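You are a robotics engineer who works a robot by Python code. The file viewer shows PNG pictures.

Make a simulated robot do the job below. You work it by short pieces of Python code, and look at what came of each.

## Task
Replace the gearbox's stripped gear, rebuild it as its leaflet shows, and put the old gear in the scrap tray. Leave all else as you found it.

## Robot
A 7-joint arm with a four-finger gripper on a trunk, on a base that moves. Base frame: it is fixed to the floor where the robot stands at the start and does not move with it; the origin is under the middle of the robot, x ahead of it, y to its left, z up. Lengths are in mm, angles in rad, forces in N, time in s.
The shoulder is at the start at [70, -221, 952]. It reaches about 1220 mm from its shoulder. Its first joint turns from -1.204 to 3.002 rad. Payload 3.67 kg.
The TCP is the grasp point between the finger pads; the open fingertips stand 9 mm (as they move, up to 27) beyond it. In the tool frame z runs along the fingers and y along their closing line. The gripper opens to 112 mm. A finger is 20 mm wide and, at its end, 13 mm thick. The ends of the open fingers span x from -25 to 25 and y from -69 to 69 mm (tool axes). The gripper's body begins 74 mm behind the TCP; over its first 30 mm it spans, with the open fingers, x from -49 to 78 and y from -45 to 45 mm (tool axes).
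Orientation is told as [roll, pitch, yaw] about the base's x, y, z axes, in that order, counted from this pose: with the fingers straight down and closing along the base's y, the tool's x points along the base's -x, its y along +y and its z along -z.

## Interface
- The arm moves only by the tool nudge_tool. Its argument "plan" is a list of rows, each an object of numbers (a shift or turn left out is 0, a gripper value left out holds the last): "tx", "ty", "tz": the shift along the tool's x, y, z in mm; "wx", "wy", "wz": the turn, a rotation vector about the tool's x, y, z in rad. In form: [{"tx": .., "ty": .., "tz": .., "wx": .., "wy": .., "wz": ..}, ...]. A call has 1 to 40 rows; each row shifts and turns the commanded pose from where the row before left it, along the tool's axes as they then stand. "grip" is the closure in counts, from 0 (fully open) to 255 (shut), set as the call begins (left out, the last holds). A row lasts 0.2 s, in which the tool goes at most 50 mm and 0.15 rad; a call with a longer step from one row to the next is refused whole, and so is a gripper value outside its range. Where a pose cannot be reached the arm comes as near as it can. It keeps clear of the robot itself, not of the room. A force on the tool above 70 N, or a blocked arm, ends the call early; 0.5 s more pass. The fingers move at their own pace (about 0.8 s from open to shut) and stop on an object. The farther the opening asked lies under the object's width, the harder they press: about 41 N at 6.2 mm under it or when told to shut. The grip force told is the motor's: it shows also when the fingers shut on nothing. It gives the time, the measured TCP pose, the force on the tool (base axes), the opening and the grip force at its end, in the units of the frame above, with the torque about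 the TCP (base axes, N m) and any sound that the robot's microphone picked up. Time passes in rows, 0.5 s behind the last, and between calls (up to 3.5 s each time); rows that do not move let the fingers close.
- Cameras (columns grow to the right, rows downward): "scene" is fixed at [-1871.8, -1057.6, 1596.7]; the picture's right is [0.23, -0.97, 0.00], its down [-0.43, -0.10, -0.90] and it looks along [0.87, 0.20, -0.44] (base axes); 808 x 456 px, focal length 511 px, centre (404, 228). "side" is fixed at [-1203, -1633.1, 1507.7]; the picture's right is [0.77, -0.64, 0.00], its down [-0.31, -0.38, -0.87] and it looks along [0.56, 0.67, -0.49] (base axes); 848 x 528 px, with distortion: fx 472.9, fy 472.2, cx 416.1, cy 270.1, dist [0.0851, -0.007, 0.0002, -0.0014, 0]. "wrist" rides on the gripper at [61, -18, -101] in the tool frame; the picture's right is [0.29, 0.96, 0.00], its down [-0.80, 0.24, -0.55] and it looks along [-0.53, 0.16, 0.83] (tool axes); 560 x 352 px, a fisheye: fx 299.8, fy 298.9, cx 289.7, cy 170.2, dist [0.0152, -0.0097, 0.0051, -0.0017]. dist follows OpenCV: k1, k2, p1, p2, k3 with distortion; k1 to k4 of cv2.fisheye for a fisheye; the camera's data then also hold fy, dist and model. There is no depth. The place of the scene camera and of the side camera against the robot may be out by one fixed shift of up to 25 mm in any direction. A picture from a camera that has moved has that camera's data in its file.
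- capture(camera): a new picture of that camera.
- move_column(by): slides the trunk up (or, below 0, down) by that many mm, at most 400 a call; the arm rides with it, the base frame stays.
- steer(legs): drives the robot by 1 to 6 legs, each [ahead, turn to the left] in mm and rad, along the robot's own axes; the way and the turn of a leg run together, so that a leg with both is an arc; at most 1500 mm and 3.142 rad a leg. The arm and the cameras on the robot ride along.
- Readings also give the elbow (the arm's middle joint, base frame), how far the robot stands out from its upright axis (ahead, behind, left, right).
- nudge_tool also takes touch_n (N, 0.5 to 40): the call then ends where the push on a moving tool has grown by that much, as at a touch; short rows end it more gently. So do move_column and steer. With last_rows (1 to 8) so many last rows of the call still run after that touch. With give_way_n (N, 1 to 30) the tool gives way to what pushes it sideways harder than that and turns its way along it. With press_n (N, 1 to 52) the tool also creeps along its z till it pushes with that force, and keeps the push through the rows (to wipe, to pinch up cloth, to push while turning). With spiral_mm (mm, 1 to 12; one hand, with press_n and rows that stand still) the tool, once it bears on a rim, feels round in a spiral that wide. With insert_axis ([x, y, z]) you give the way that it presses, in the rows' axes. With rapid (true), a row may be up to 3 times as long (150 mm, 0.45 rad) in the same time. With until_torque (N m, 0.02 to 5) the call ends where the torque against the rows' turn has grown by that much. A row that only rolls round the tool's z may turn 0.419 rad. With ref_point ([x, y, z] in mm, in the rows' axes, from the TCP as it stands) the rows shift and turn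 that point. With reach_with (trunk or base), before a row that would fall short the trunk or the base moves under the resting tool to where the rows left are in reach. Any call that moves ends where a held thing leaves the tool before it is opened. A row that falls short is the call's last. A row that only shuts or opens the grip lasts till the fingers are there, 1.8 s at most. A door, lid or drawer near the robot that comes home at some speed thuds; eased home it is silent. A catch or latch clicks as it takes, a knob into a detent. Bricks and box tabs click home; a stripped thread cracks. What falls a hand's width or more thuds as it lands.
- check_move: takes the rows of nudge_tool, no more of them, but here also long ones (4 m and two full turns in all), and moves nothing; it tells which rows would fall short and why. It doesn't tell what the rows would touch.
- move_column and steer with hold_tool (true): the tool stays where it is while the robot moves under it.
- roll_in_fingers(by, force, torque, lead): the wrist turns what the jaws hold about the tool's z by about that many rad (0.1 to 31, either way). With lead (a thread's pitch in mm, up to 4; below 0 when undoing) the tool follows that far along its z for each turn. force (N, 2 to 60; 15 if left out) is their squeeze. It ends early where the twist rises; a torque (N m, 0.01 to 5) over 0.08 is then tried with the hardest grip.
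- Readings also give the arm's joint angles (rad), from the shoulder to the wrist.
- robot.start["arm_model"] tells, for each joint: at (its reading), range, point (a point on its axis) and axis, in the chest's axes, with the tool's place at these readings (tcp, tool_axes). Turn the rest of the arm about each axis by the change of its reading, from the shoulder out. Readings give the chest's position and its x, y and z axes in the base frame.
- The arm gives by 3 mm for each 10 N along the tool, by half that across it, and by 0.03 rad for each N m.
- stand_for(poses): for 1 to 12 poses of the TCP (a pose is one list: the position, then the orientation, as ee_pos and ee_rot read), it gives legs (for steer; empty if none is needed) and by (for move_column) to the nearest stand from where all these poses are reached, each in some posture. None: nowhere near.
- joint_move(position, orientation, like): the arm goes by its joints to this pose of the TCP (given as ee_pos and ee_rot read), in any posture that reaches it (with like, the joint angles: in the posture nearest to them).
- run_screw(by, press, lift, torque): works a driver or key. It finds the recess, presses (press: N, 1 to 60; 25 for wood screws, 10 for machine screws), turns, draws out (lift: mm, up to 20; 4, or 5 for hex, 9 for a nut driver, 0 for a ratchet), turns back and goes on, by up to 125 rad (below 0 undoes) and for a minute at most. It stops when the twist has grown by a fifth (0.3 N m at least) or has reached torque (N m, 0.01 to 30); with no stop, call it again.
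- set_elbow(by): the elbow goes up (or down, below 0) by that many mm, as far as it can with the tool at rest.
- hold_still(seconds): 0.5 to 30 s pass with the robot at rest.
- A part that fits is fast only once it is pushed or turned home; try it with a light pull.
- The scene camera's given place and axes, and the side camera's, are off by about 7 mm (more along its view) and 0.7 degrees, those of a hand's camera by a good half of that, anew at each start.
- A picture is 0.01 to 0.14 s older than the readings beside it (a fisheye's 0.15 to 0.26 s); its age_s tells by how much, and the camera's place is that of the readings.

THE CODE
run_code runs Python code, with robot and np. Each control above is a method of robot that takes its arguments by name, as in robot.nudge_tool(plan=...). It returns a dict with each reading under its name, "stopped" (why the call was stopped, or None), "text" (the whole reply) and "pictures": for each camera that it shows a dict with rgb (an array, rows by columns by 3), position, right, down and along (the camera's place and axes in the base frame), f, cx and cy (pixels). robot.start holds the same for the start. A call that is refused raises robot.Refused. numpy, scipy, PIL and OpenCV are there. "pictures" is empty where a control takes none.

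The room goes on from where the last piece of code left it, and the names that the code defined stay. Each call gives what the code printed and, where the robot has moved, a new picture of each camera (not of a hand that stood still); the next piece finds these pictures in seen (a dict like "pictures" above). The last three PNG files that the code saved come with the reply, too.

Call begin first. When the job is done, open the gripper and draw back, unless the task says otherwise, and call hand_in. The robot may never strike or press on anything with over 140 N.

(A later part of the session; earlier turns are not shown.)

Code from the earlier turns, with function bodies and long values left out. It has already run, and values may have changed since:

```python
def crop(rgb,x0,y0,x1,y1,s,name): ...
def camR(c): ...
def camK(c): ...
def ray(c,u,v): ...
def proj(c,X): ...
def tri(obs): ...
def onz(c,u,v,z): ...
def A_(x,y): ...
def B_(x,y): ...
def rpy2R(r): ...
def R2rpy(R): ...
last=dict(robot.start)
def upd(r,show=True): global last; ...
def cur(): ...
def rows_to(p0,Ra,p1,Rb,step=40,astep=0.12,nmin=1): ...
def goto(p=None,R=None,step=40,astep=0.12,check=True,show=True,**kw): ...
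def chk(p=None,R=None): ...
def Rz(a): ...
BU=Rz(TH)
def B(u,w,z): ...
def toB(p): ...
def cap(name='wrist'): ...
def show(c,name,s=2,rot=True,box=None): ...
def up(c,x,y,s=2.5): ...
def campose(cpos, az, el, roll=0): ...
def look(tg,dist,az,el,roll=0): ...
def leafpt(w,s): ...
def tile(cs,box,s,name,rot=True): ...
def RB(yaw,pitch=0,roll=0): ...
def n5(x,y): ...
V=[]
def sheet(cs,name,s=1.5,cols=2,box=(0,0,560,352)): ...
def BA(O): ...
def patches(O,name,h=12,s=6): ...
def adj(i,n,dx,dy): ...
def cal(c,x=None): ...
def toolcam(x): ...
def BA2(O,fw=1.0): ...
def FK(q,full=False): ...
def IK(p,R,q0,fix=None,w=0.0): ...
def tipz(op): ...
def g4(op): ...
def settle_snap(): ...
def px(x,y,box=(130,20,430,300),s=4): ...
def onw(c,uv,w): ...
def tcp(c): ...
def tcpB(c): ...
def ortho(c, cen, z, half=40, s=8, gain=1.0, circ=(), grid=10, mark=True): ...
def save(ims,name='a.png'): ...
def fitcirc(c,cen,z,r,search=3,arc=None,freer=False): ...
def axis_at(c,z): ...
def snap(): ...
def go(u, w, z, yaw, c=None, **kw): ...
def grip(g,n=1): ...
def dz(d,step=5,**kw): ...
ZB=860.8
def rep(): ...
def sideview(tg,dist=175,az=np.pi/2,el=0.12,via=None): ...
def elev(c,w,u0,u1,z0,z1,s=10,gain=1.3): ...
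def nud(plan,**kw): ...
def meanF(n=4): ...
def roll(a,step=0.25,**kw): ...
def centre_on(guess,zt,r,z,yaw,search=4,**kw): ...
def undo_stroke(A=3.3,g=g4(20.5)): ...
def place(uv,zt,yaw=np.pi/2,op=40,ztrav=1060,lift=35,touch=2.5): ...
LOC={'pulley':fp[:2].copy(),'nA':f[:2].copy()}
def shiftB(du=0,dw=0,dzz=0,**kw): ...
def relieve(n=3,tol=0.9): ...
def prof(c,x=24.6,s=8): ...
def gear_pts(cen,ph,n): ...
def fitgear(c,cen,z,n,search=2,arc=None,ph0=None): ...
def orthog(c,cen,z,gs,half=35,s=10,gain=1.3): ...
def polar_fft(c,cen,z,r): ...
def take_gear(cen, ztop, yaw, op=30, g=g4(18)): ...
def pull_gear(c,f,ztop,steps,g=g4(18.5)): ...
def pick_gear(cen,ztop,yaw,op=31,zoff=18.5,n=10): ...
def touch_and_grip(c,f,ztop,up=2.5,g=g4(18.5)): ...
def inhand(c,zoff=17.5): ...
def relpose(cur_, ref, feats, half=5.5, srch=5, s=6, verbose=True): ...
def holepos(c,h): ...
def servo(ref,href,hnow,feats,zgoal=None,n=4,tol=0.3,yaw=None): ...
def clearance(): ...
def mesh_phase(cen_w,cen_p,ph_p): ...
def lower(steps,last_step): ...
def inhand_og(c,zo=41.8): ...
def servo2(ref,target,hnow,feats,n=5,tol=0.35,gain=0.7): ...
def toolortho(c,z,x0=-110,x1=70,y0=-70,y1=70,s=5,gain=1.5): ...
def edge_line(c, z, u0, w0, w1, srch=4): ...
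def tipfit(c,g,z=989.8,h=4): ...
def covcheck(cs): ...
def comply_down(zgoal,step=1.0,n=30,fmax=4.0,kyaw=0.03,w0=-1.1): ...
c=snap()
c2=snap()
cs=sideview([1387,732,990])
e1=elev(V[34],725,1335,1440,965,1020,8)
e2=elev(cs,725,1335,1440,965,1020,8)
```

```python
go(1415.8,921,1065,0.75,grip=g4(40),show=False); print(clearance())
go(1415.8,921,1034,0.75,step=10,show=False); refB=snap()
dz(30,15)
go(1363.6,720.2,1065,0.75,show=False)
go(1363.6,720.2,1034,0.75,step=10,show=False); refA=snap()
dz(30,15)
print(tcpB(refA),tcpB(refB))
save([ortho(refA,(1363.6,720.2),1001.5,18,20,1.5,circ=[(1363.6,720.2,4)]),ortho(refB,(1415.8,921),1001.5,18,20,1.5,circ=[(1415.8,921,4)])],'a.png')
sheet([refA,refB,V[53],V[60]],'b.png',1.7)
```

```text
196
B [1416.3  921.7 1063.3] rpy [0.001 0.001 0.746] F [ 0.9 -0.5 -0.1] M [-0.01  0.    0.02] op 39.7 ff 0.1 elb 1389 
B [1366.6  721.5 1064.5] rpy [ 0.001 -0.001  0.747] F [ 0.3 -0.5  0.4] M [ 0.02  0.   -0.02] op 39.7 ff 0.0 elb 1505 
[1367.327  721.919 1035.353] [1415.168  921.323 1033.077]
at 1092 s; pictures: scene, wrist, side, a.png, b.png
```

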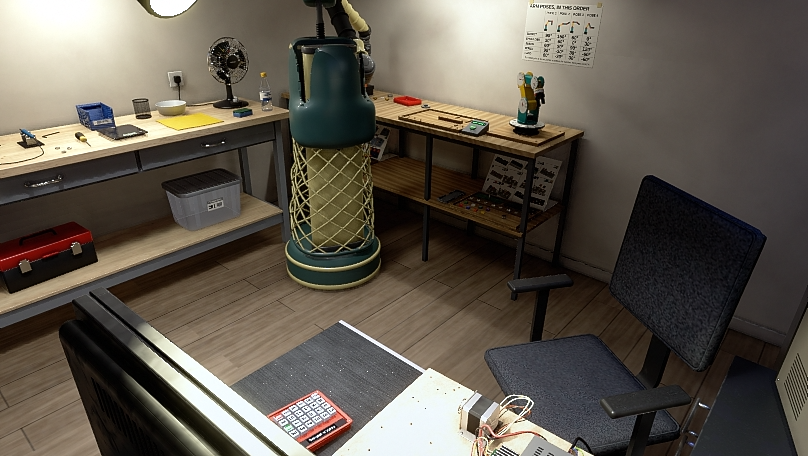

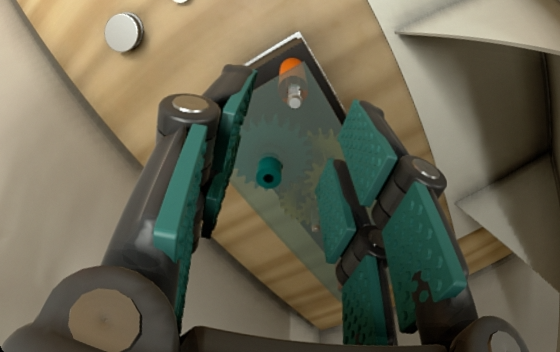

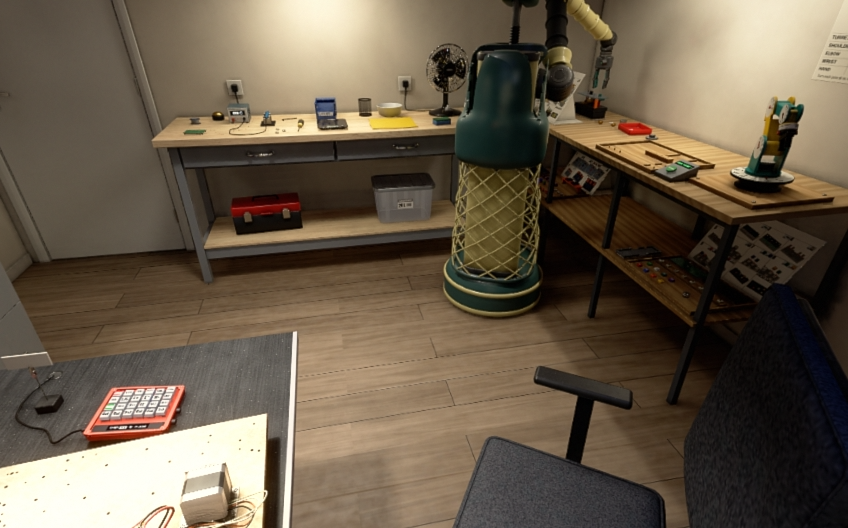

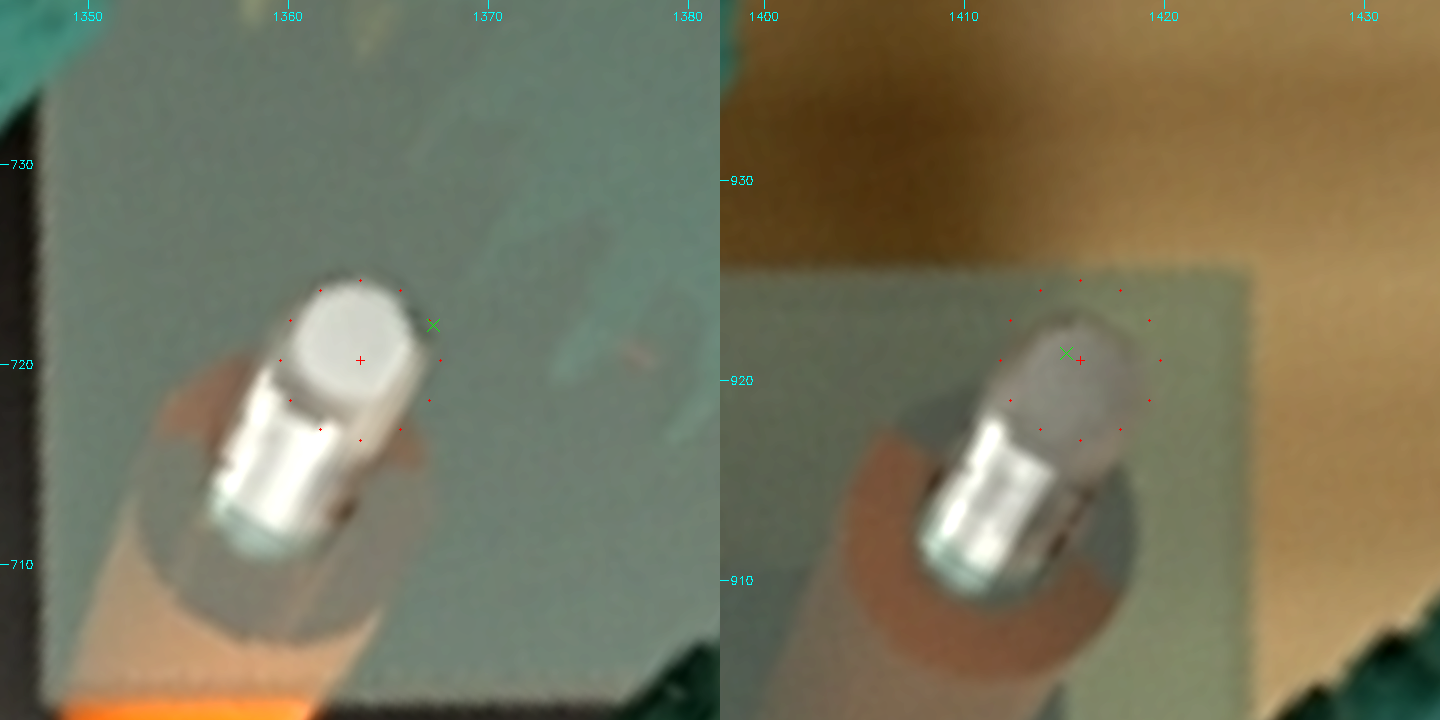

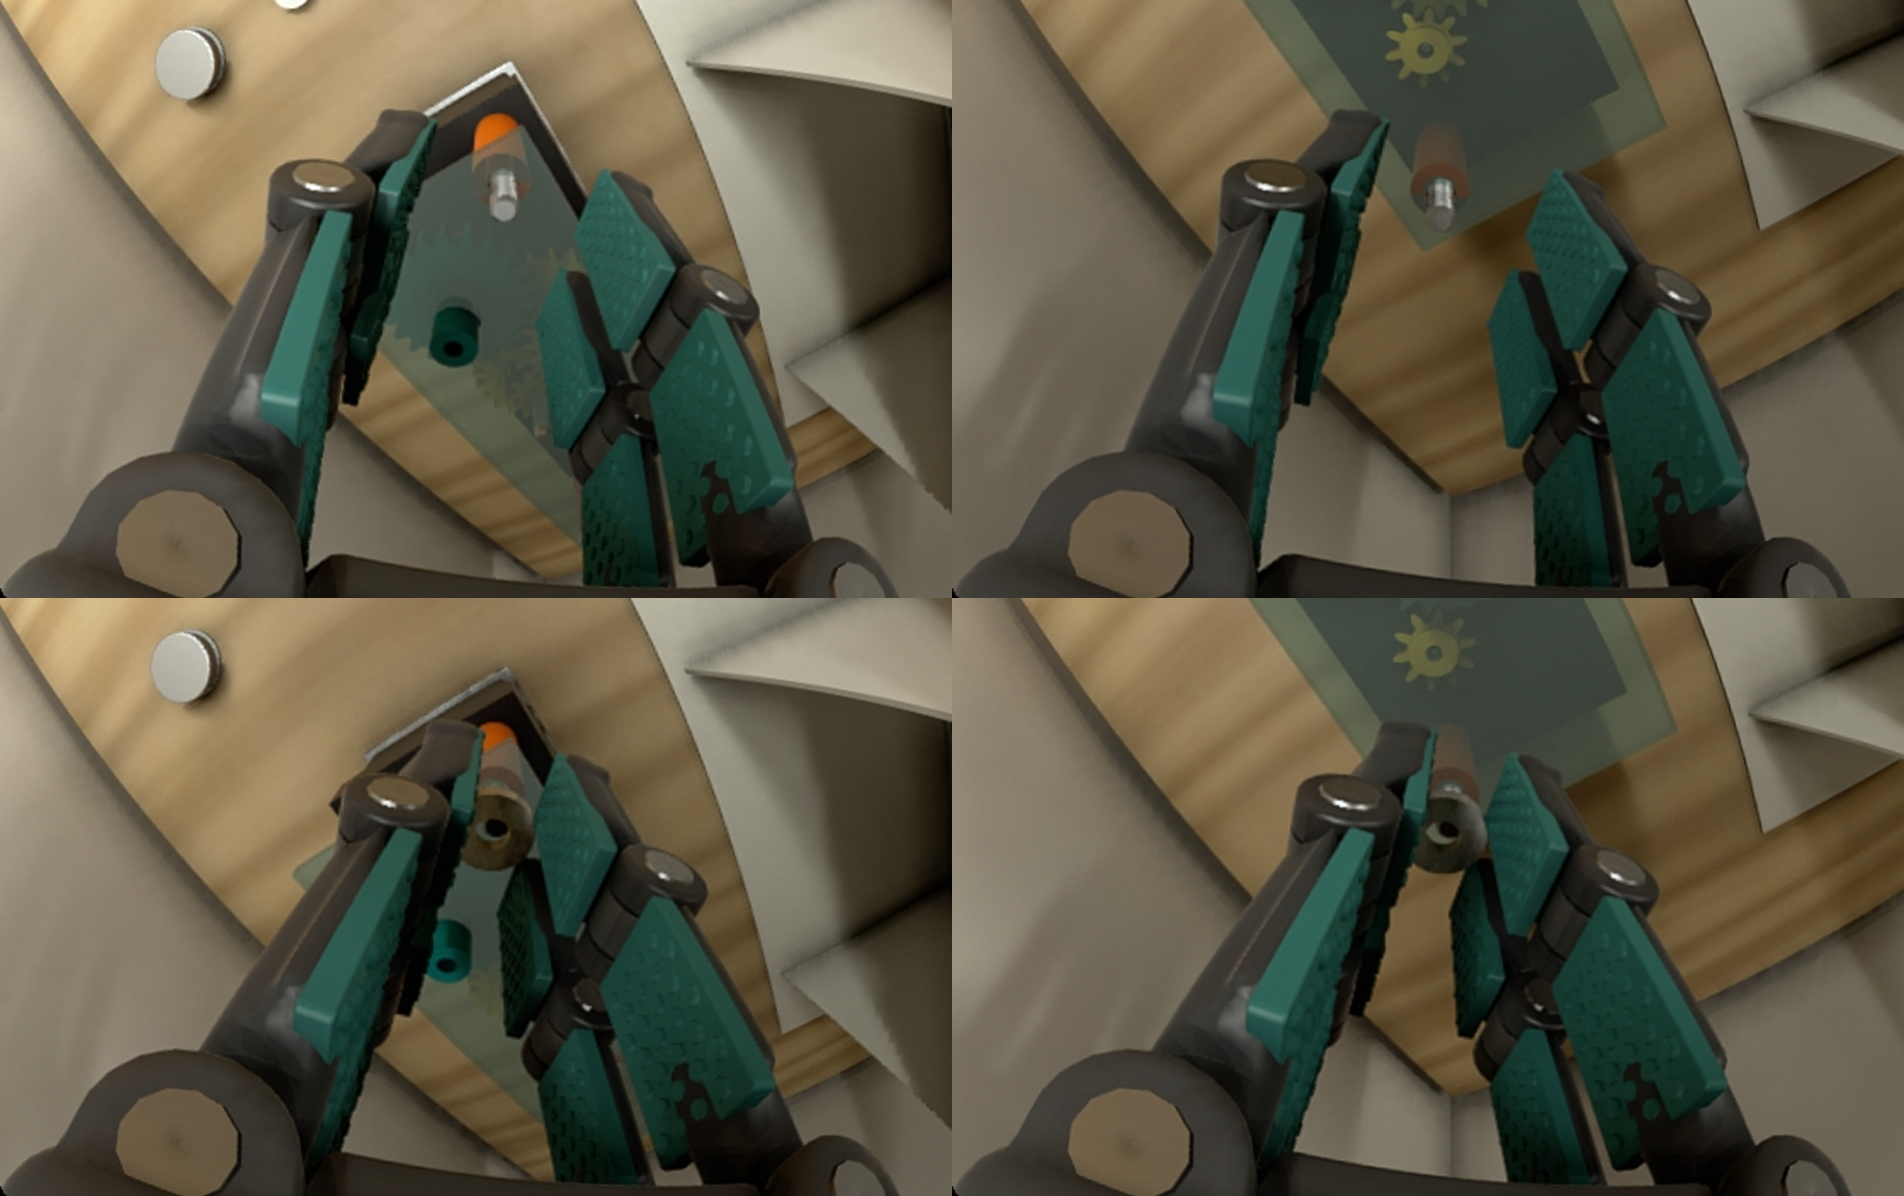

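```python
tA=fitcirc(refA,(1363.1,721),1002,3,search=1,freer=True); tB=fitcirc(refB,(1415.3,920),1002,3,search=1,freer=True); print(tA,tB)
go(1400,600,1065,np.pi/2,grip=g4(34),show=False)
go(*LOC['wA'],915,np.pi/2,step=30,show=False)
f=centre_on(LOC['wA'],ZB+5,11,893,np.pi/2,touch_n=3); print(f)
c=snap(); f=fitcirc(c,f,ZB+5,11,search=2,freer=True); print(f,axis_at(c,ZB+5),tcpB(c))
save([ortho(c,f[:2],ZB+5,25,12,1.1,circ=[tuple(f)])],'a.png')
```

```text
[1363.145  720.866    2.901] [1415.183  918.62     3.556]
[1459.733  537.353]
[1459.274  535.525   10.692] [1459.768  535.906  865.8  ] [1459.869  536.     892.011]
at 1100 s; pictures: scene, wrist, side, a.png
```

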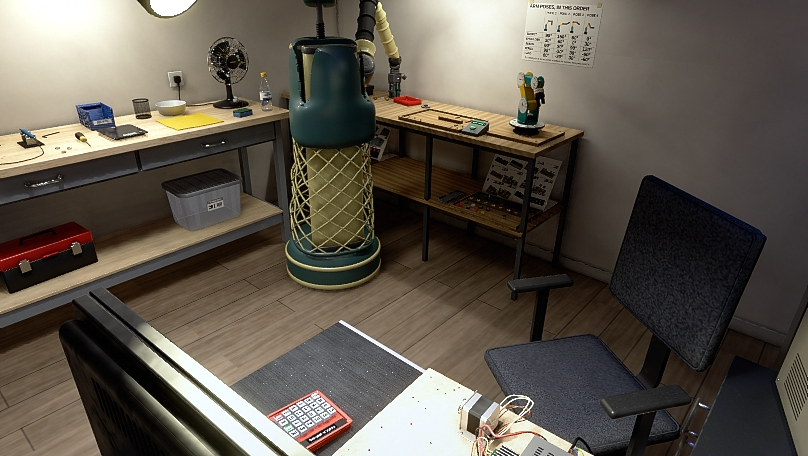

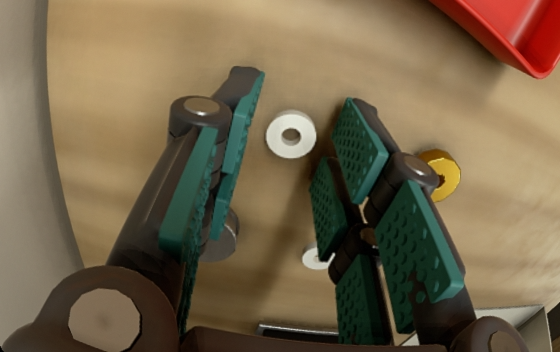

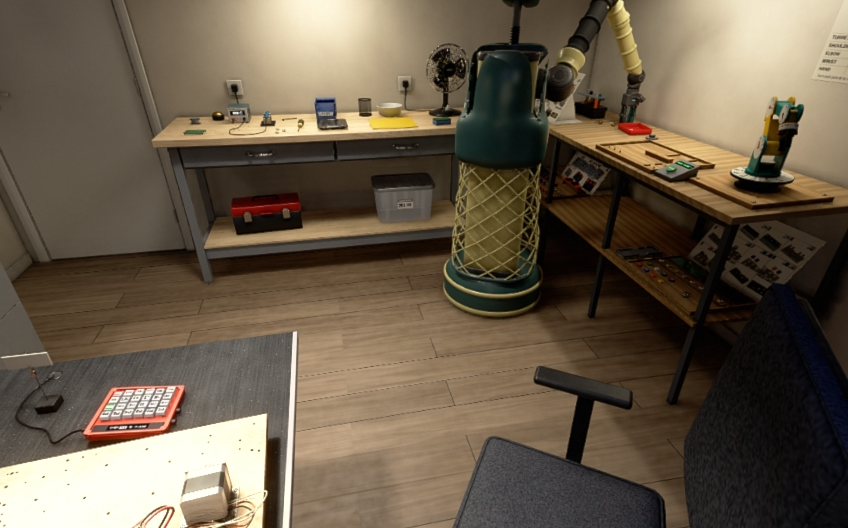

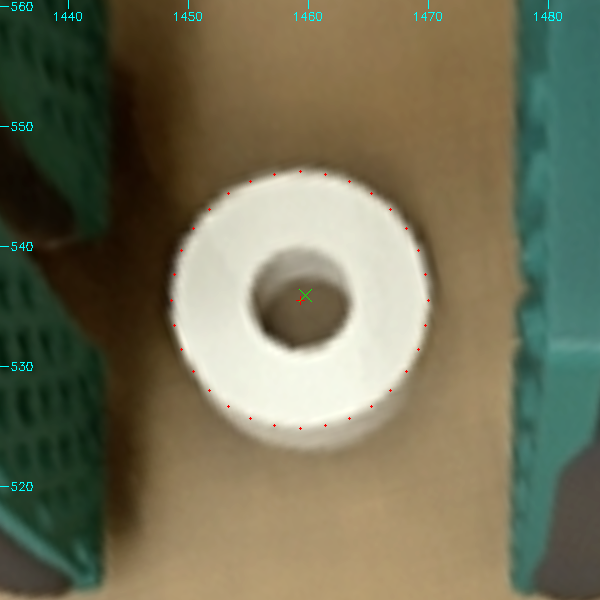

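```python
dz(-9,1,touch_n=2); t=snap(); print('touch',tcpB(t))
dz(0.9); print(meanF())
grip(g4(15),3); c1=snap(); dz(4,2); dz(30,10); c=snap()
def heldfit(c,depth,r,search=2.5,arc=None):
    p,R=tcp(c); q=toB(p+R[:,2]*depth); f=fitcirc(c,q[:2],q[2],r,search=search,freer=True,arc=arc)
    h=R.T@(B(f[0],f[1],q[2])-p); return h,f,q[2]
ims=[]
for cc in [V[53],V[60],c1,c]:
    h,f,z=heldfit(cc,22.3,4.3,search=1.5); h2,f2,_=heldfit(cc,22.3,11,search=1.5); print(h.round(2),f[2].round(2),h2.round(2),f2[2].round(2))
    ims.append(ortho(cc,f[:2],z,16,15,1.4,circ=[tuple(f),tuple(f2)]))
save(ims,'a.png')
```

```text
B [1458.   536.9  887.1] rpy [0.002 0.002 1.568] F [-1.   0.4  2.1] M [0.03 0.01 0.02] op 33.9 ff 0.1 elb 1490 ['stopped in row 6: the force on the tool changed by as much as was asked']
touch [1458.623  536.07   887.583]
B [1458.7  536.7  887.5] rpy [0.004 0.002 1.568] F [-0.2 -0.7 -0.2] M [0.01 0.02 0.03] op 33.9 ff 0.1 elb 1490 
[ 0.038 -0.048  0.05 ]
B [1459.9  536.2  886.8] rpy [0.004 0.002 1.568] F [-0.6 -0.1  0.2] M [-0.02  0.01  0.  ] op 18.5 ff 15.6 elb 1489 ['mean force: [-0.08, 0.18, 0.39]']
B [1459.7  534.6  891.6] rpy [0.004 0.002 1.568] F [-0.9 -0.3  0.4] M [-0.03 -0.02  0.01] op 18.5 ff 16.1 elb 1490 
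B [1461.   534.9  922. ] rpy [0.004 0.002 1.568] F [-1.  -0.5 -0.8] M [ 0.02  0.   -0.02] op 18.5 ff 15.9 elb 1507 
[ 1.18 -0.39 22.3 ] 4.31 [ 1.12 -0.92 22.31] 10.69
[ 0.41 -0.49 22.3 ] 4.3 [ 0.34 -0.59 22.3 ] 10.71
[ 1.31 -0.64 22.3 ] 4.22 [ 1.29 -0.84 22.3 ] 10.81
[ 1.33 -0.7  22.3 ] 4.19 [ 1.36 -0.95 22.3 ] 10.87
at 1108 s; pictures: scene, wrist, side, a.png
```

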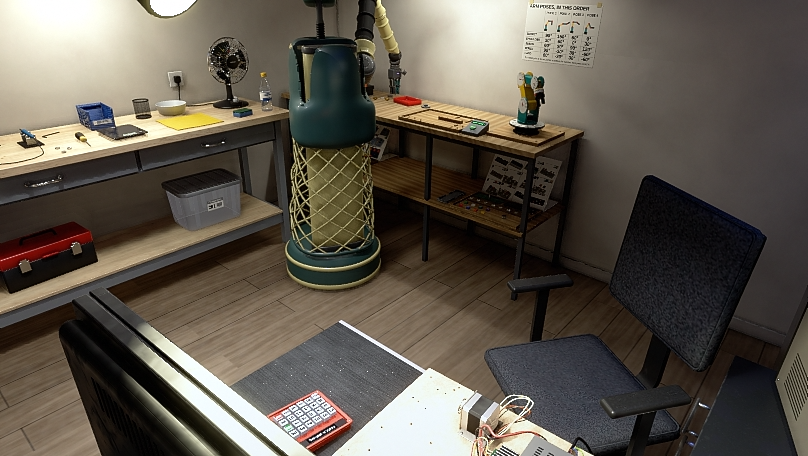

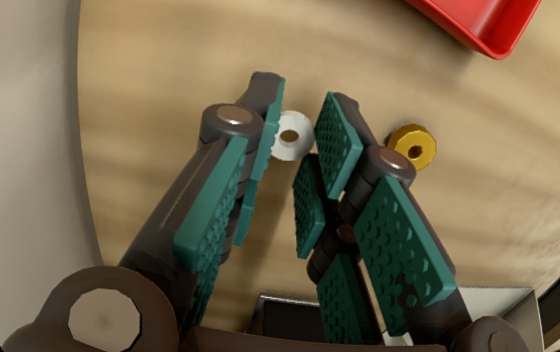

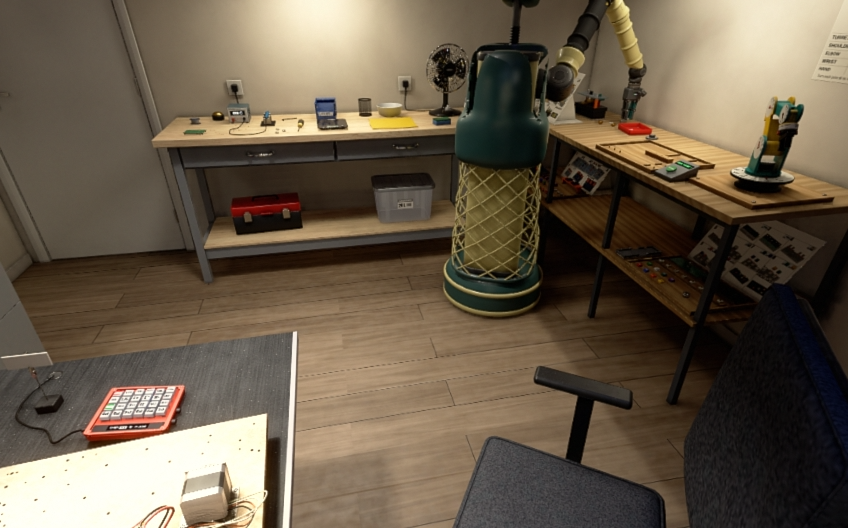

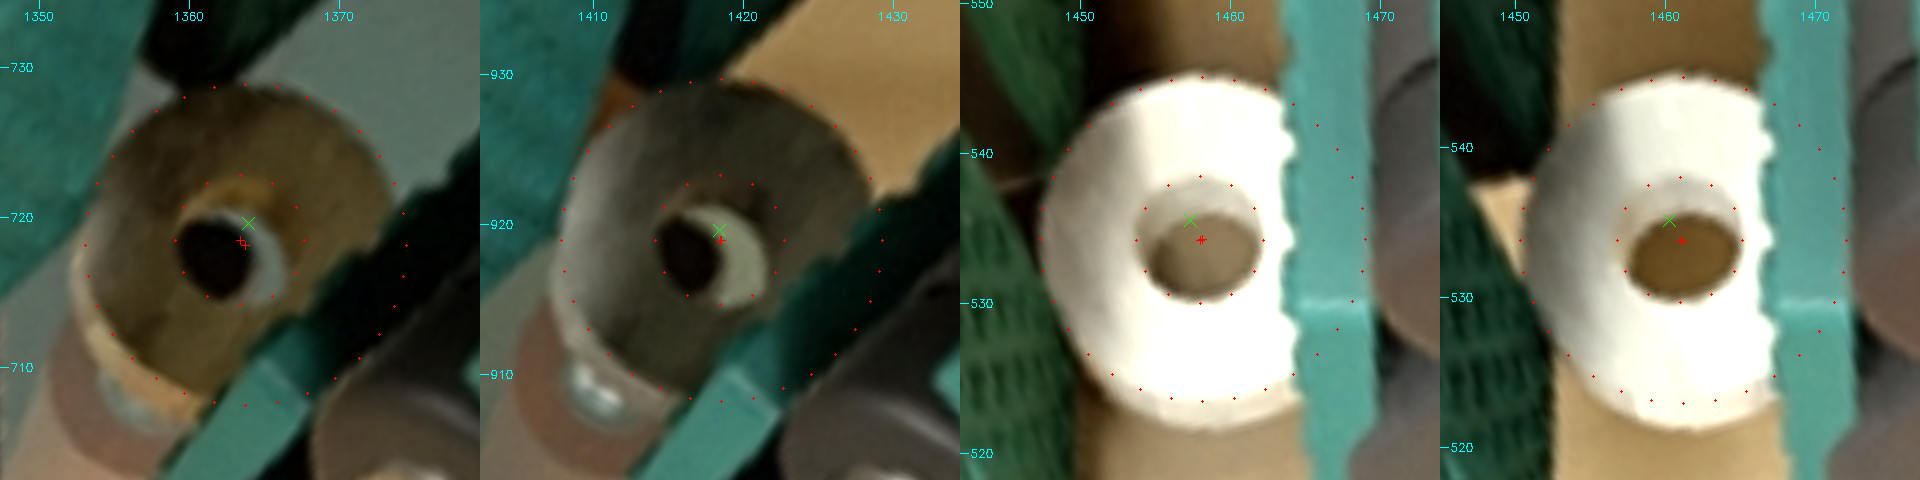

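```python
hW=np.array([1.33,-0.75,22.3])
def goh(uv,z,yaw,h,c=None,**kw):
    o=toB(RB(yaw)@h); return go(uv[0]-o[0],uv[1]-o[1],z,yaw,c,**kw)
go(1400,600,1065,0.75,show=False)
goh(tA,1055,0.75,hW,show=False)
c=snap(); goh(tA,1034,0.75,hW,c,step=6,show=False,touch_n=3)
c=snap(); print(tcpB(c),holepos(c,hW))
save([ortho(refA,(1375,730),986,45,10,1.4),ortho(c,(1375,730),986,45,10,1.4)],'a.png')
```

```text
[1361.309  722.654 1032.726] [1360.756  721.238 1010.426]
at 1115 s; pictures: scene, wrist, side, a.png
```

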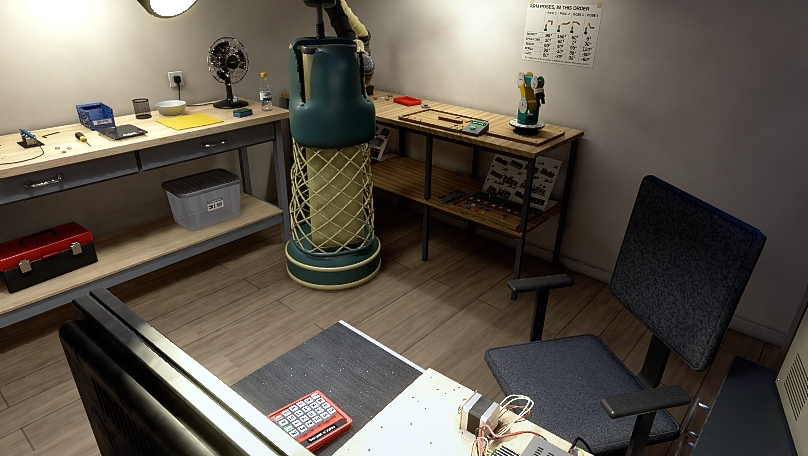

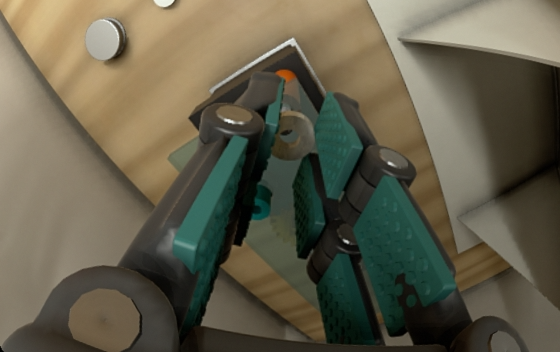

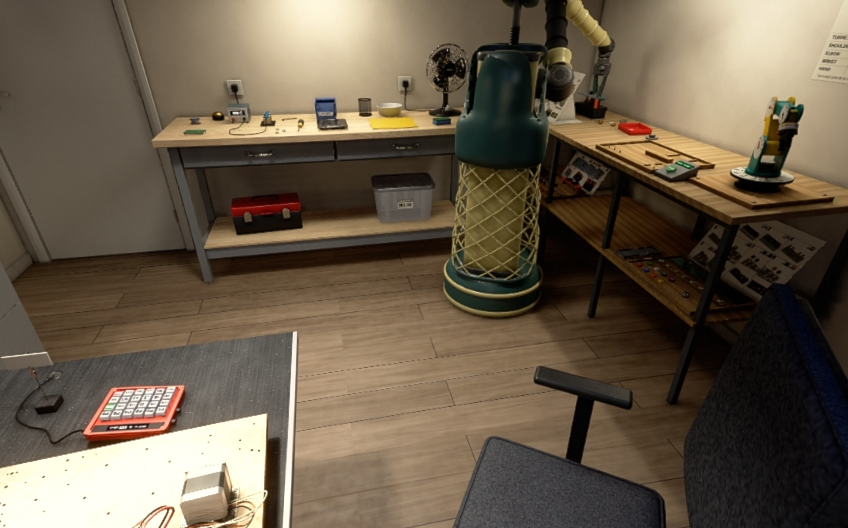

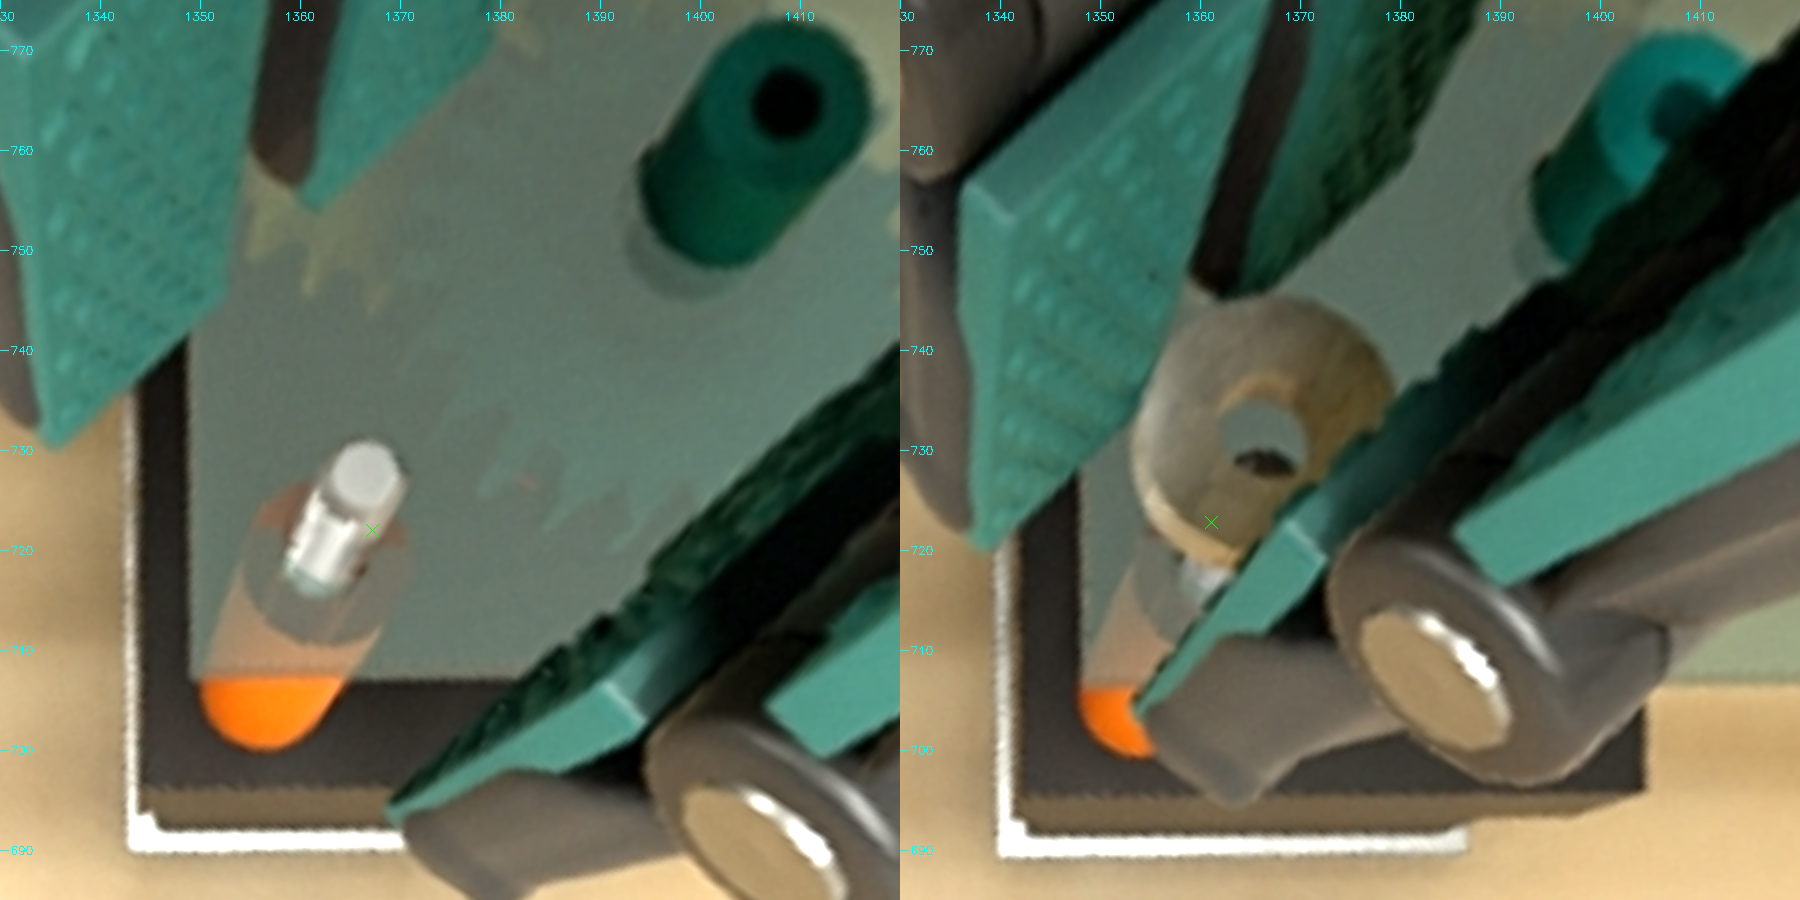

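```python
def unproj_z(c,u,w,z0,z1):
    o=toB(cal(c)['position']); k=(o[2]-z1)/(o[2]-z0); return (o[0]+(u-o[0])*k,o[1]+(w-o[1])*k,z1)
fA=[unproj_z(refA,1348.5,708.5,986,980),unproj_z(refA,1344,691,986,863),unproj_z(refA,1395,757,986,990)]
print(fA)
c,ims=servo2(refA,[tA[0],tA[1],1010],hW,fA,n=4)
save(ims,'b.png')
dz(-2.5,1,touch_n=2); c=snap(); d,ims=relpose(c,refA,fA); print(holepos(c,hW),np.array(tA[:2])+d[:2])
hp=holepos(c,hW)
save([ortho(c,tA[:2],1002,16,25,1.6,circ=[(tA[0]+d[0],tA[1]+d[1],3),(hp[0],hp[1],4.2)])],'a.png')
```

```text
[(np.float64(1348.9844913663462), np.float64(710.141985896348), 980), (np.float64(1349.8950251608094), np.float64(708.9610803501248), 863), (np.float64(1393.3203826302629), np.float64(754.4903702285196), 990)]
  feat (1349, 710, 980) -2.0 -1.27 ncc 0.91
  feat (1350, 709, 863) -0.51 -1.25 ncc 0.98
  feat (1393, 754, 990) -0.95 -1.2 ncc 0.98
  d [-1.2  -1.31  0.2 ] res [ 0.83  0.01 -0.67 -0.03 -0.15  0.02  0.04]
err [ 1.15 -1.6  -0.22] d [-1.2  -1.31  0.2 ] tcp [1361.4  722.6 1032.7] rpy [0.004 0.002 0.753]
err [ 0.56 -0.12 -0.79] d [-0.51 -1.44  0.3 ] tcp [1362.6  720.9 1033.4] rpy [0.005 0.001 0.755]
err [ 0.19 -0.2  -0.43] d [-0.44 -1.5   0.25] tcp [1363.1  721.  1033. ] rpy [0.005 0.001 0.755]
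B [1361.8  721.  1030.6] rpy [0.004 0.001 0.752] F [-0.1  0.5  0.8] M [ 0.   -0.02 -0.02] op 18.5 ff 15.8 elb 1499 
  feat (1349, 710, 980) -1.31 -0.66 ncc 0.9
  feat (1350, 709, 863) 0.01 -0.47 ncc 0.98
  feat (1393, 754, 990) -0.33 -0.73 ncc 0.99
  d [-0.53 -0.6  -0.04] res [ 0.77  0.05 -0.55 -0.14 -0.22  0.09 -0.01]
[1361.893  720.787 1008.512] [1362.611  720.262]
at 1121 s; pictures: scene, wrist, side, b.png, a.png
```

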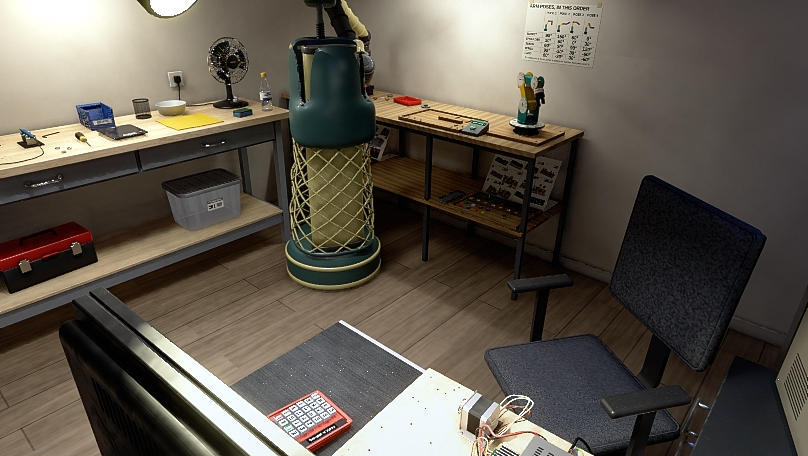

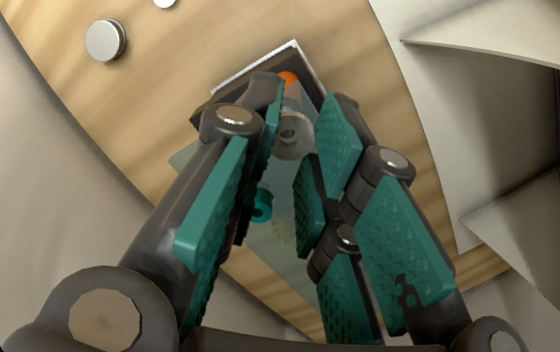

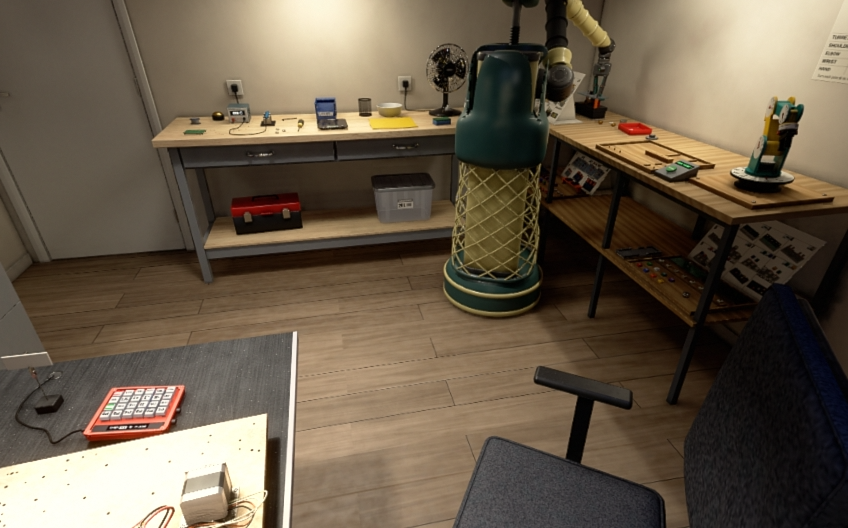

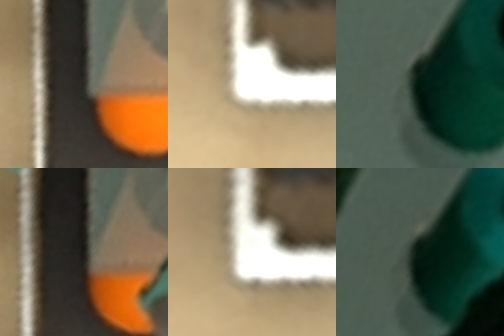

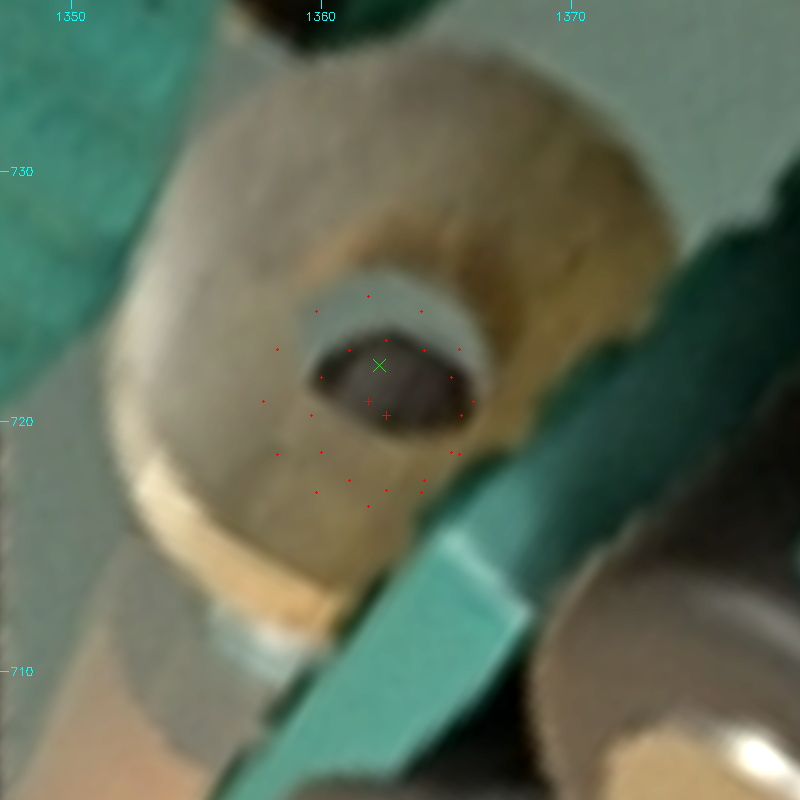

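```python
fA2=fA[1:]
shiftB(0.95,-0.5); c=snap(); d,ims=relpose(c,refA,fA2); hp=holepos(c,hW); print(np.array(tA[:2])+d[:2]-hp[:2])
dz(-5,1,touch_n=2); c=snap(); print(meanF())
if not last['stopped']: pass
d,ims=relpose(c,refA,fA2); hp=holepos(c,hW); print(tcpB(c),np.array(tA[:2])+d[:2]-hp[:2])
save([ortho(c,tA[:2],1002,16,25,1.6,circ=[(tA[0]+d[0],tA[1]+d[1],3),(hp[0],hp[1],4.2)])],'a.png')
```

```text
feat (1350, 709, 863) -0.04 -0.44 ncc 0.98
  feat (1393, 754, 990) -0.37 -0.7 ncc 0.99
  d [-0.06 -0.36 -0.53] res [-0.06  0.    0.06 -0.   -0.11]
[ 0.79  -0.383]
B [1362.4  721.2 1028.4] rpy [0.004 0.001 0.752] F [-1.4 -0.8 -0.1] M [-0.06  0.   -0.04] op 18.5 ff 15.0 elb 1494 ['stopped in row 4: the force on the tool changed by as much as was asked']
[-0.809 -0.542  0.83 ]
  feat (1350, 709, 863) -0.88 0.42 ncc 0.98
  feat (1393, 754, 990) -1.56 -0.54 ncc 0.99
  d [-0.81  0.55 -1.5 ] res [-0.03 -0.09  0.03  0.09 -0.3 ]
[1362.75   722.952 1027.749] [ 0.145 -0.139]
at 1125 s; pictures: scene, wrist, side, a.png
```

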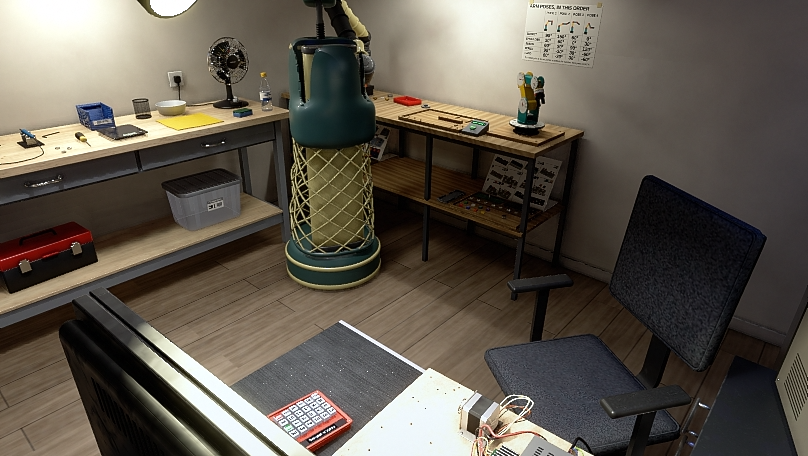

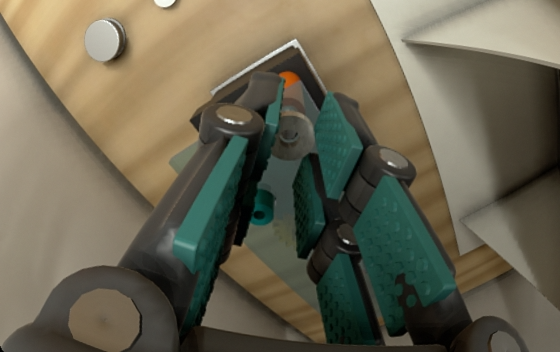

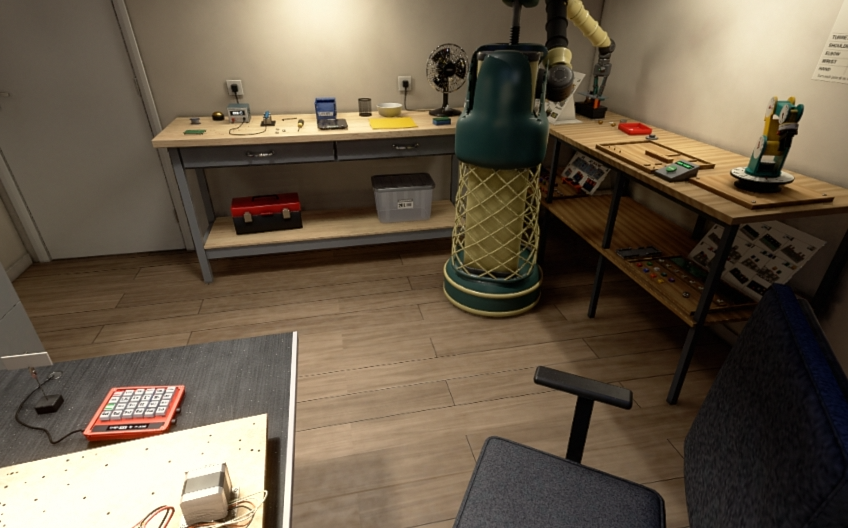

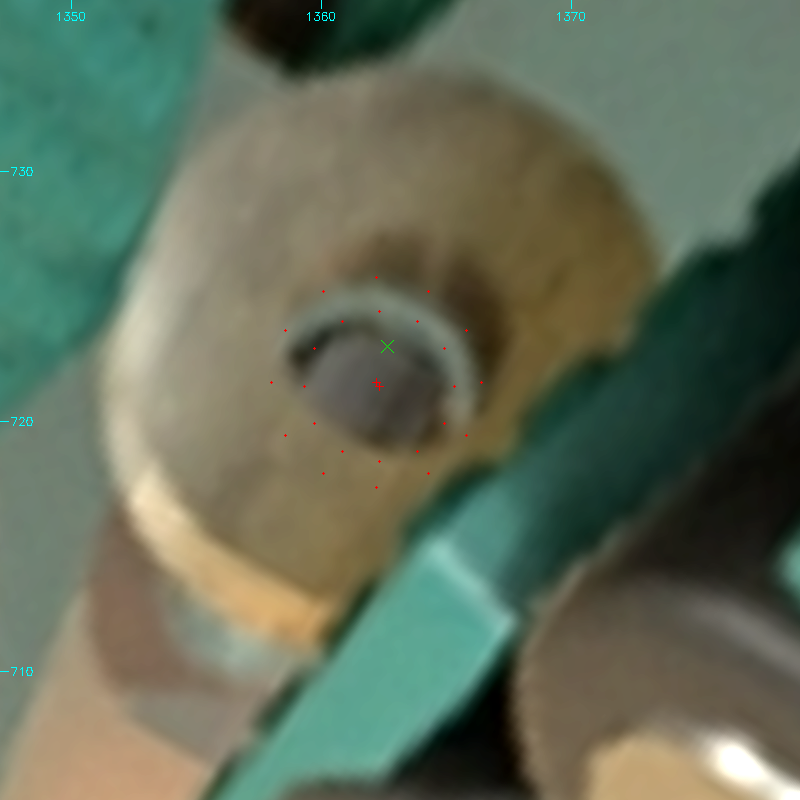

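```python
shiftB(-0.6,-0.6); comply_down(1022,step=1.0,n=12,fmax=3.5,w0=0)
c=snap()
d,ims=relpose(c,refA,fA2); hp=holepos(c,hW); print(tcpB(c),np.array(tA[:2])+d[:2]-hp[:2])
save([ortho(c,tA[:2],1002,16,25,1.6,circ=[(tA[0]+d[0],tA[1]+d[1],3),(hp[0],hp[1],4.2)])],'a.png')
```

```text
0 z 1028.1 F [-0.1  0.   0.2] M [-0.01  0.   -0.01]
1 z 1026.8 F [-0.  -0.2  0.1] M [-0.   -0.04  0.03]
2 z 1027.0 F [-0.2  0.2  0.1] M [ 0.   -0.01  0.02]
3 z 1024.9 F [-0.   0.2 -0. ] M [ 0.01 -0.03  0.03]
4 z 1024.6 F [-0.1 -0.  -0. ] M [-0.    0.01 -0.01]
5 z 1025.3 F [-0.3 -0.3 -0. ] M [-0.    0.01  0.  ]
6 z 1022.4 F [-0.1  0.2  0.1] M [-0.01  0.02  0.01]
7 z 1021.9 F [ 0.2 -0.  -0. ] M [-0.    0.02  0.01]
  feat (1350, 709, 863) 0.53 -0.09 ncc 0.96
  feat (1393, 754, 990) -0.33 -1.07 ncc 0.99
  d [ 0.54  0.12 -1.61] res [-0.08 -0.05  0.08  0.05 -0.32]
[1363.836  721.302 1021.55 ] [0.387 1.098]
at 1136 s; pictures: scene, wrist, side, a.png
```

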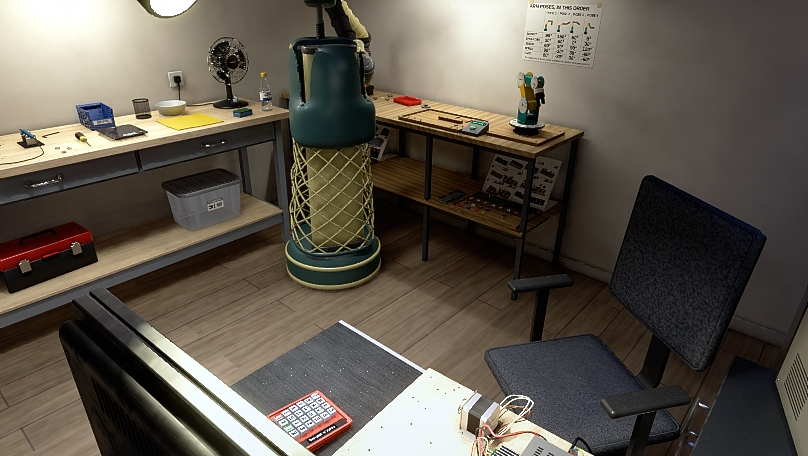

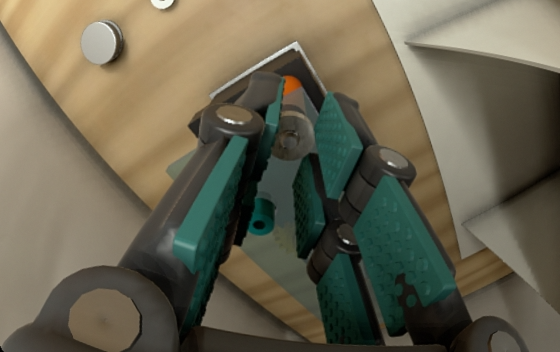

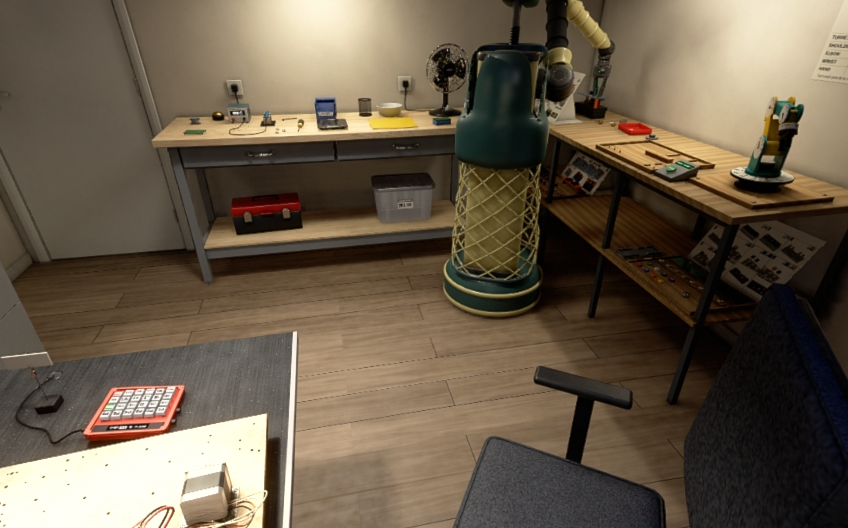

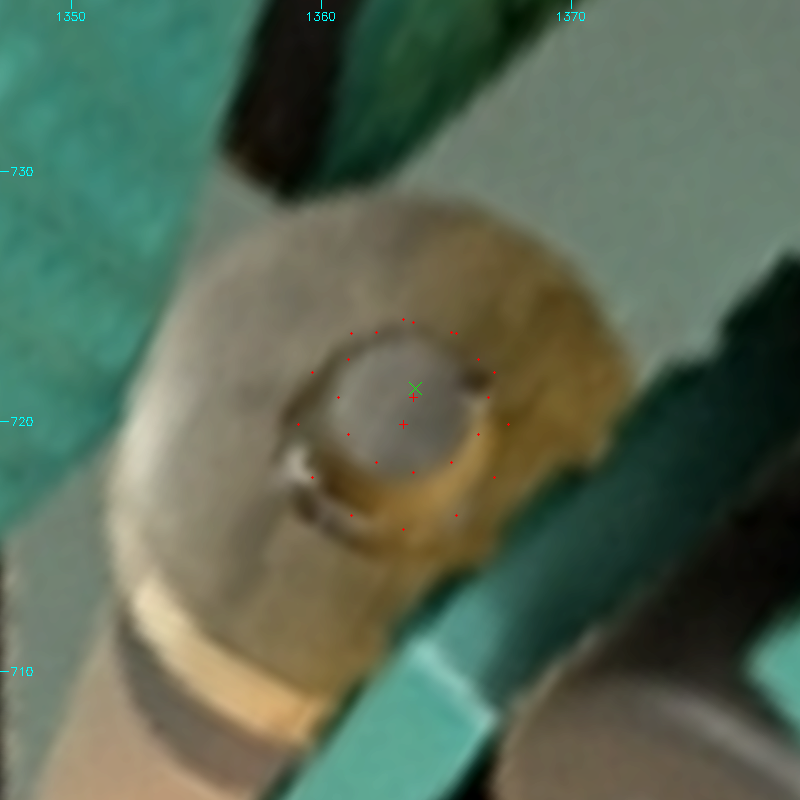

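```python
dz(-12,1,touch_n=2); c=snap(); print(tcpB(c)); dz(0.8)
nud([{}]*2,grip=g4(34)); dz(22,6); refA2=snap(); dz(30,15)
i0=ortho(refA2,tA[:2],991,25,12,1.3)
go(1400,600,1065,np.pi/2,show=False)
go(*LOC['wB'],915,np.pi/2,step=30,show=False)
f=centre_on(LOC['wB'],ZB+5,11,893,np.pi/2,touch_n=3); print(f)
c=snap(); f=fitcirc(c,f,ZB+5,11,search=2,freer=True); print(f,axis_at(c,ZB+5),tcpB(c))
save([i0,ortho(c,f[:2],ZB+5,25,12,1.1,circ=[tuple(f)])],'a.png')
```

```text
B [1364.2  720.1 1014.7] rpy [0.004 0.001 0.752] F [-0.3 -0.1  1.1] M [0.01 0.   0.01] op 18.0 ff 15.0 elb 1496 ['stopped in row 9: the force on the tool changed by as much as was asked']
[1365.053  720.294 1013.111]
B [1363.4  719.9 1015.3] rpy [0.004 0.001 0.752] F [ 0.  -0.4 -0.8] M [ 0.   -0.01  0.  ] op 18.0 ff 15.6 elb 1496 
B [1362.4  721.8 1036.5] rpy [0.004 0.001 0.752] F [ 0.1 -0.  -0.2] M [0.02 0.   0.03] op 32.9 ff 0.1 elb 1501 
B [1364.4  719.8 1066.1] rpy [0.004 0.001 0.752] F [ 1.   0.9 -1.2] M [-0.    0.01  0.01] op 32.9 ff 0.1 elb 1513 
[1417.677  610.622]
[1419.042  610.499   10.705] [1419.462  609.944  865.8  ] [1419.513  609.801  894.3  ]
at 1151 s; pictures: scene, wrist, side, a.png
```

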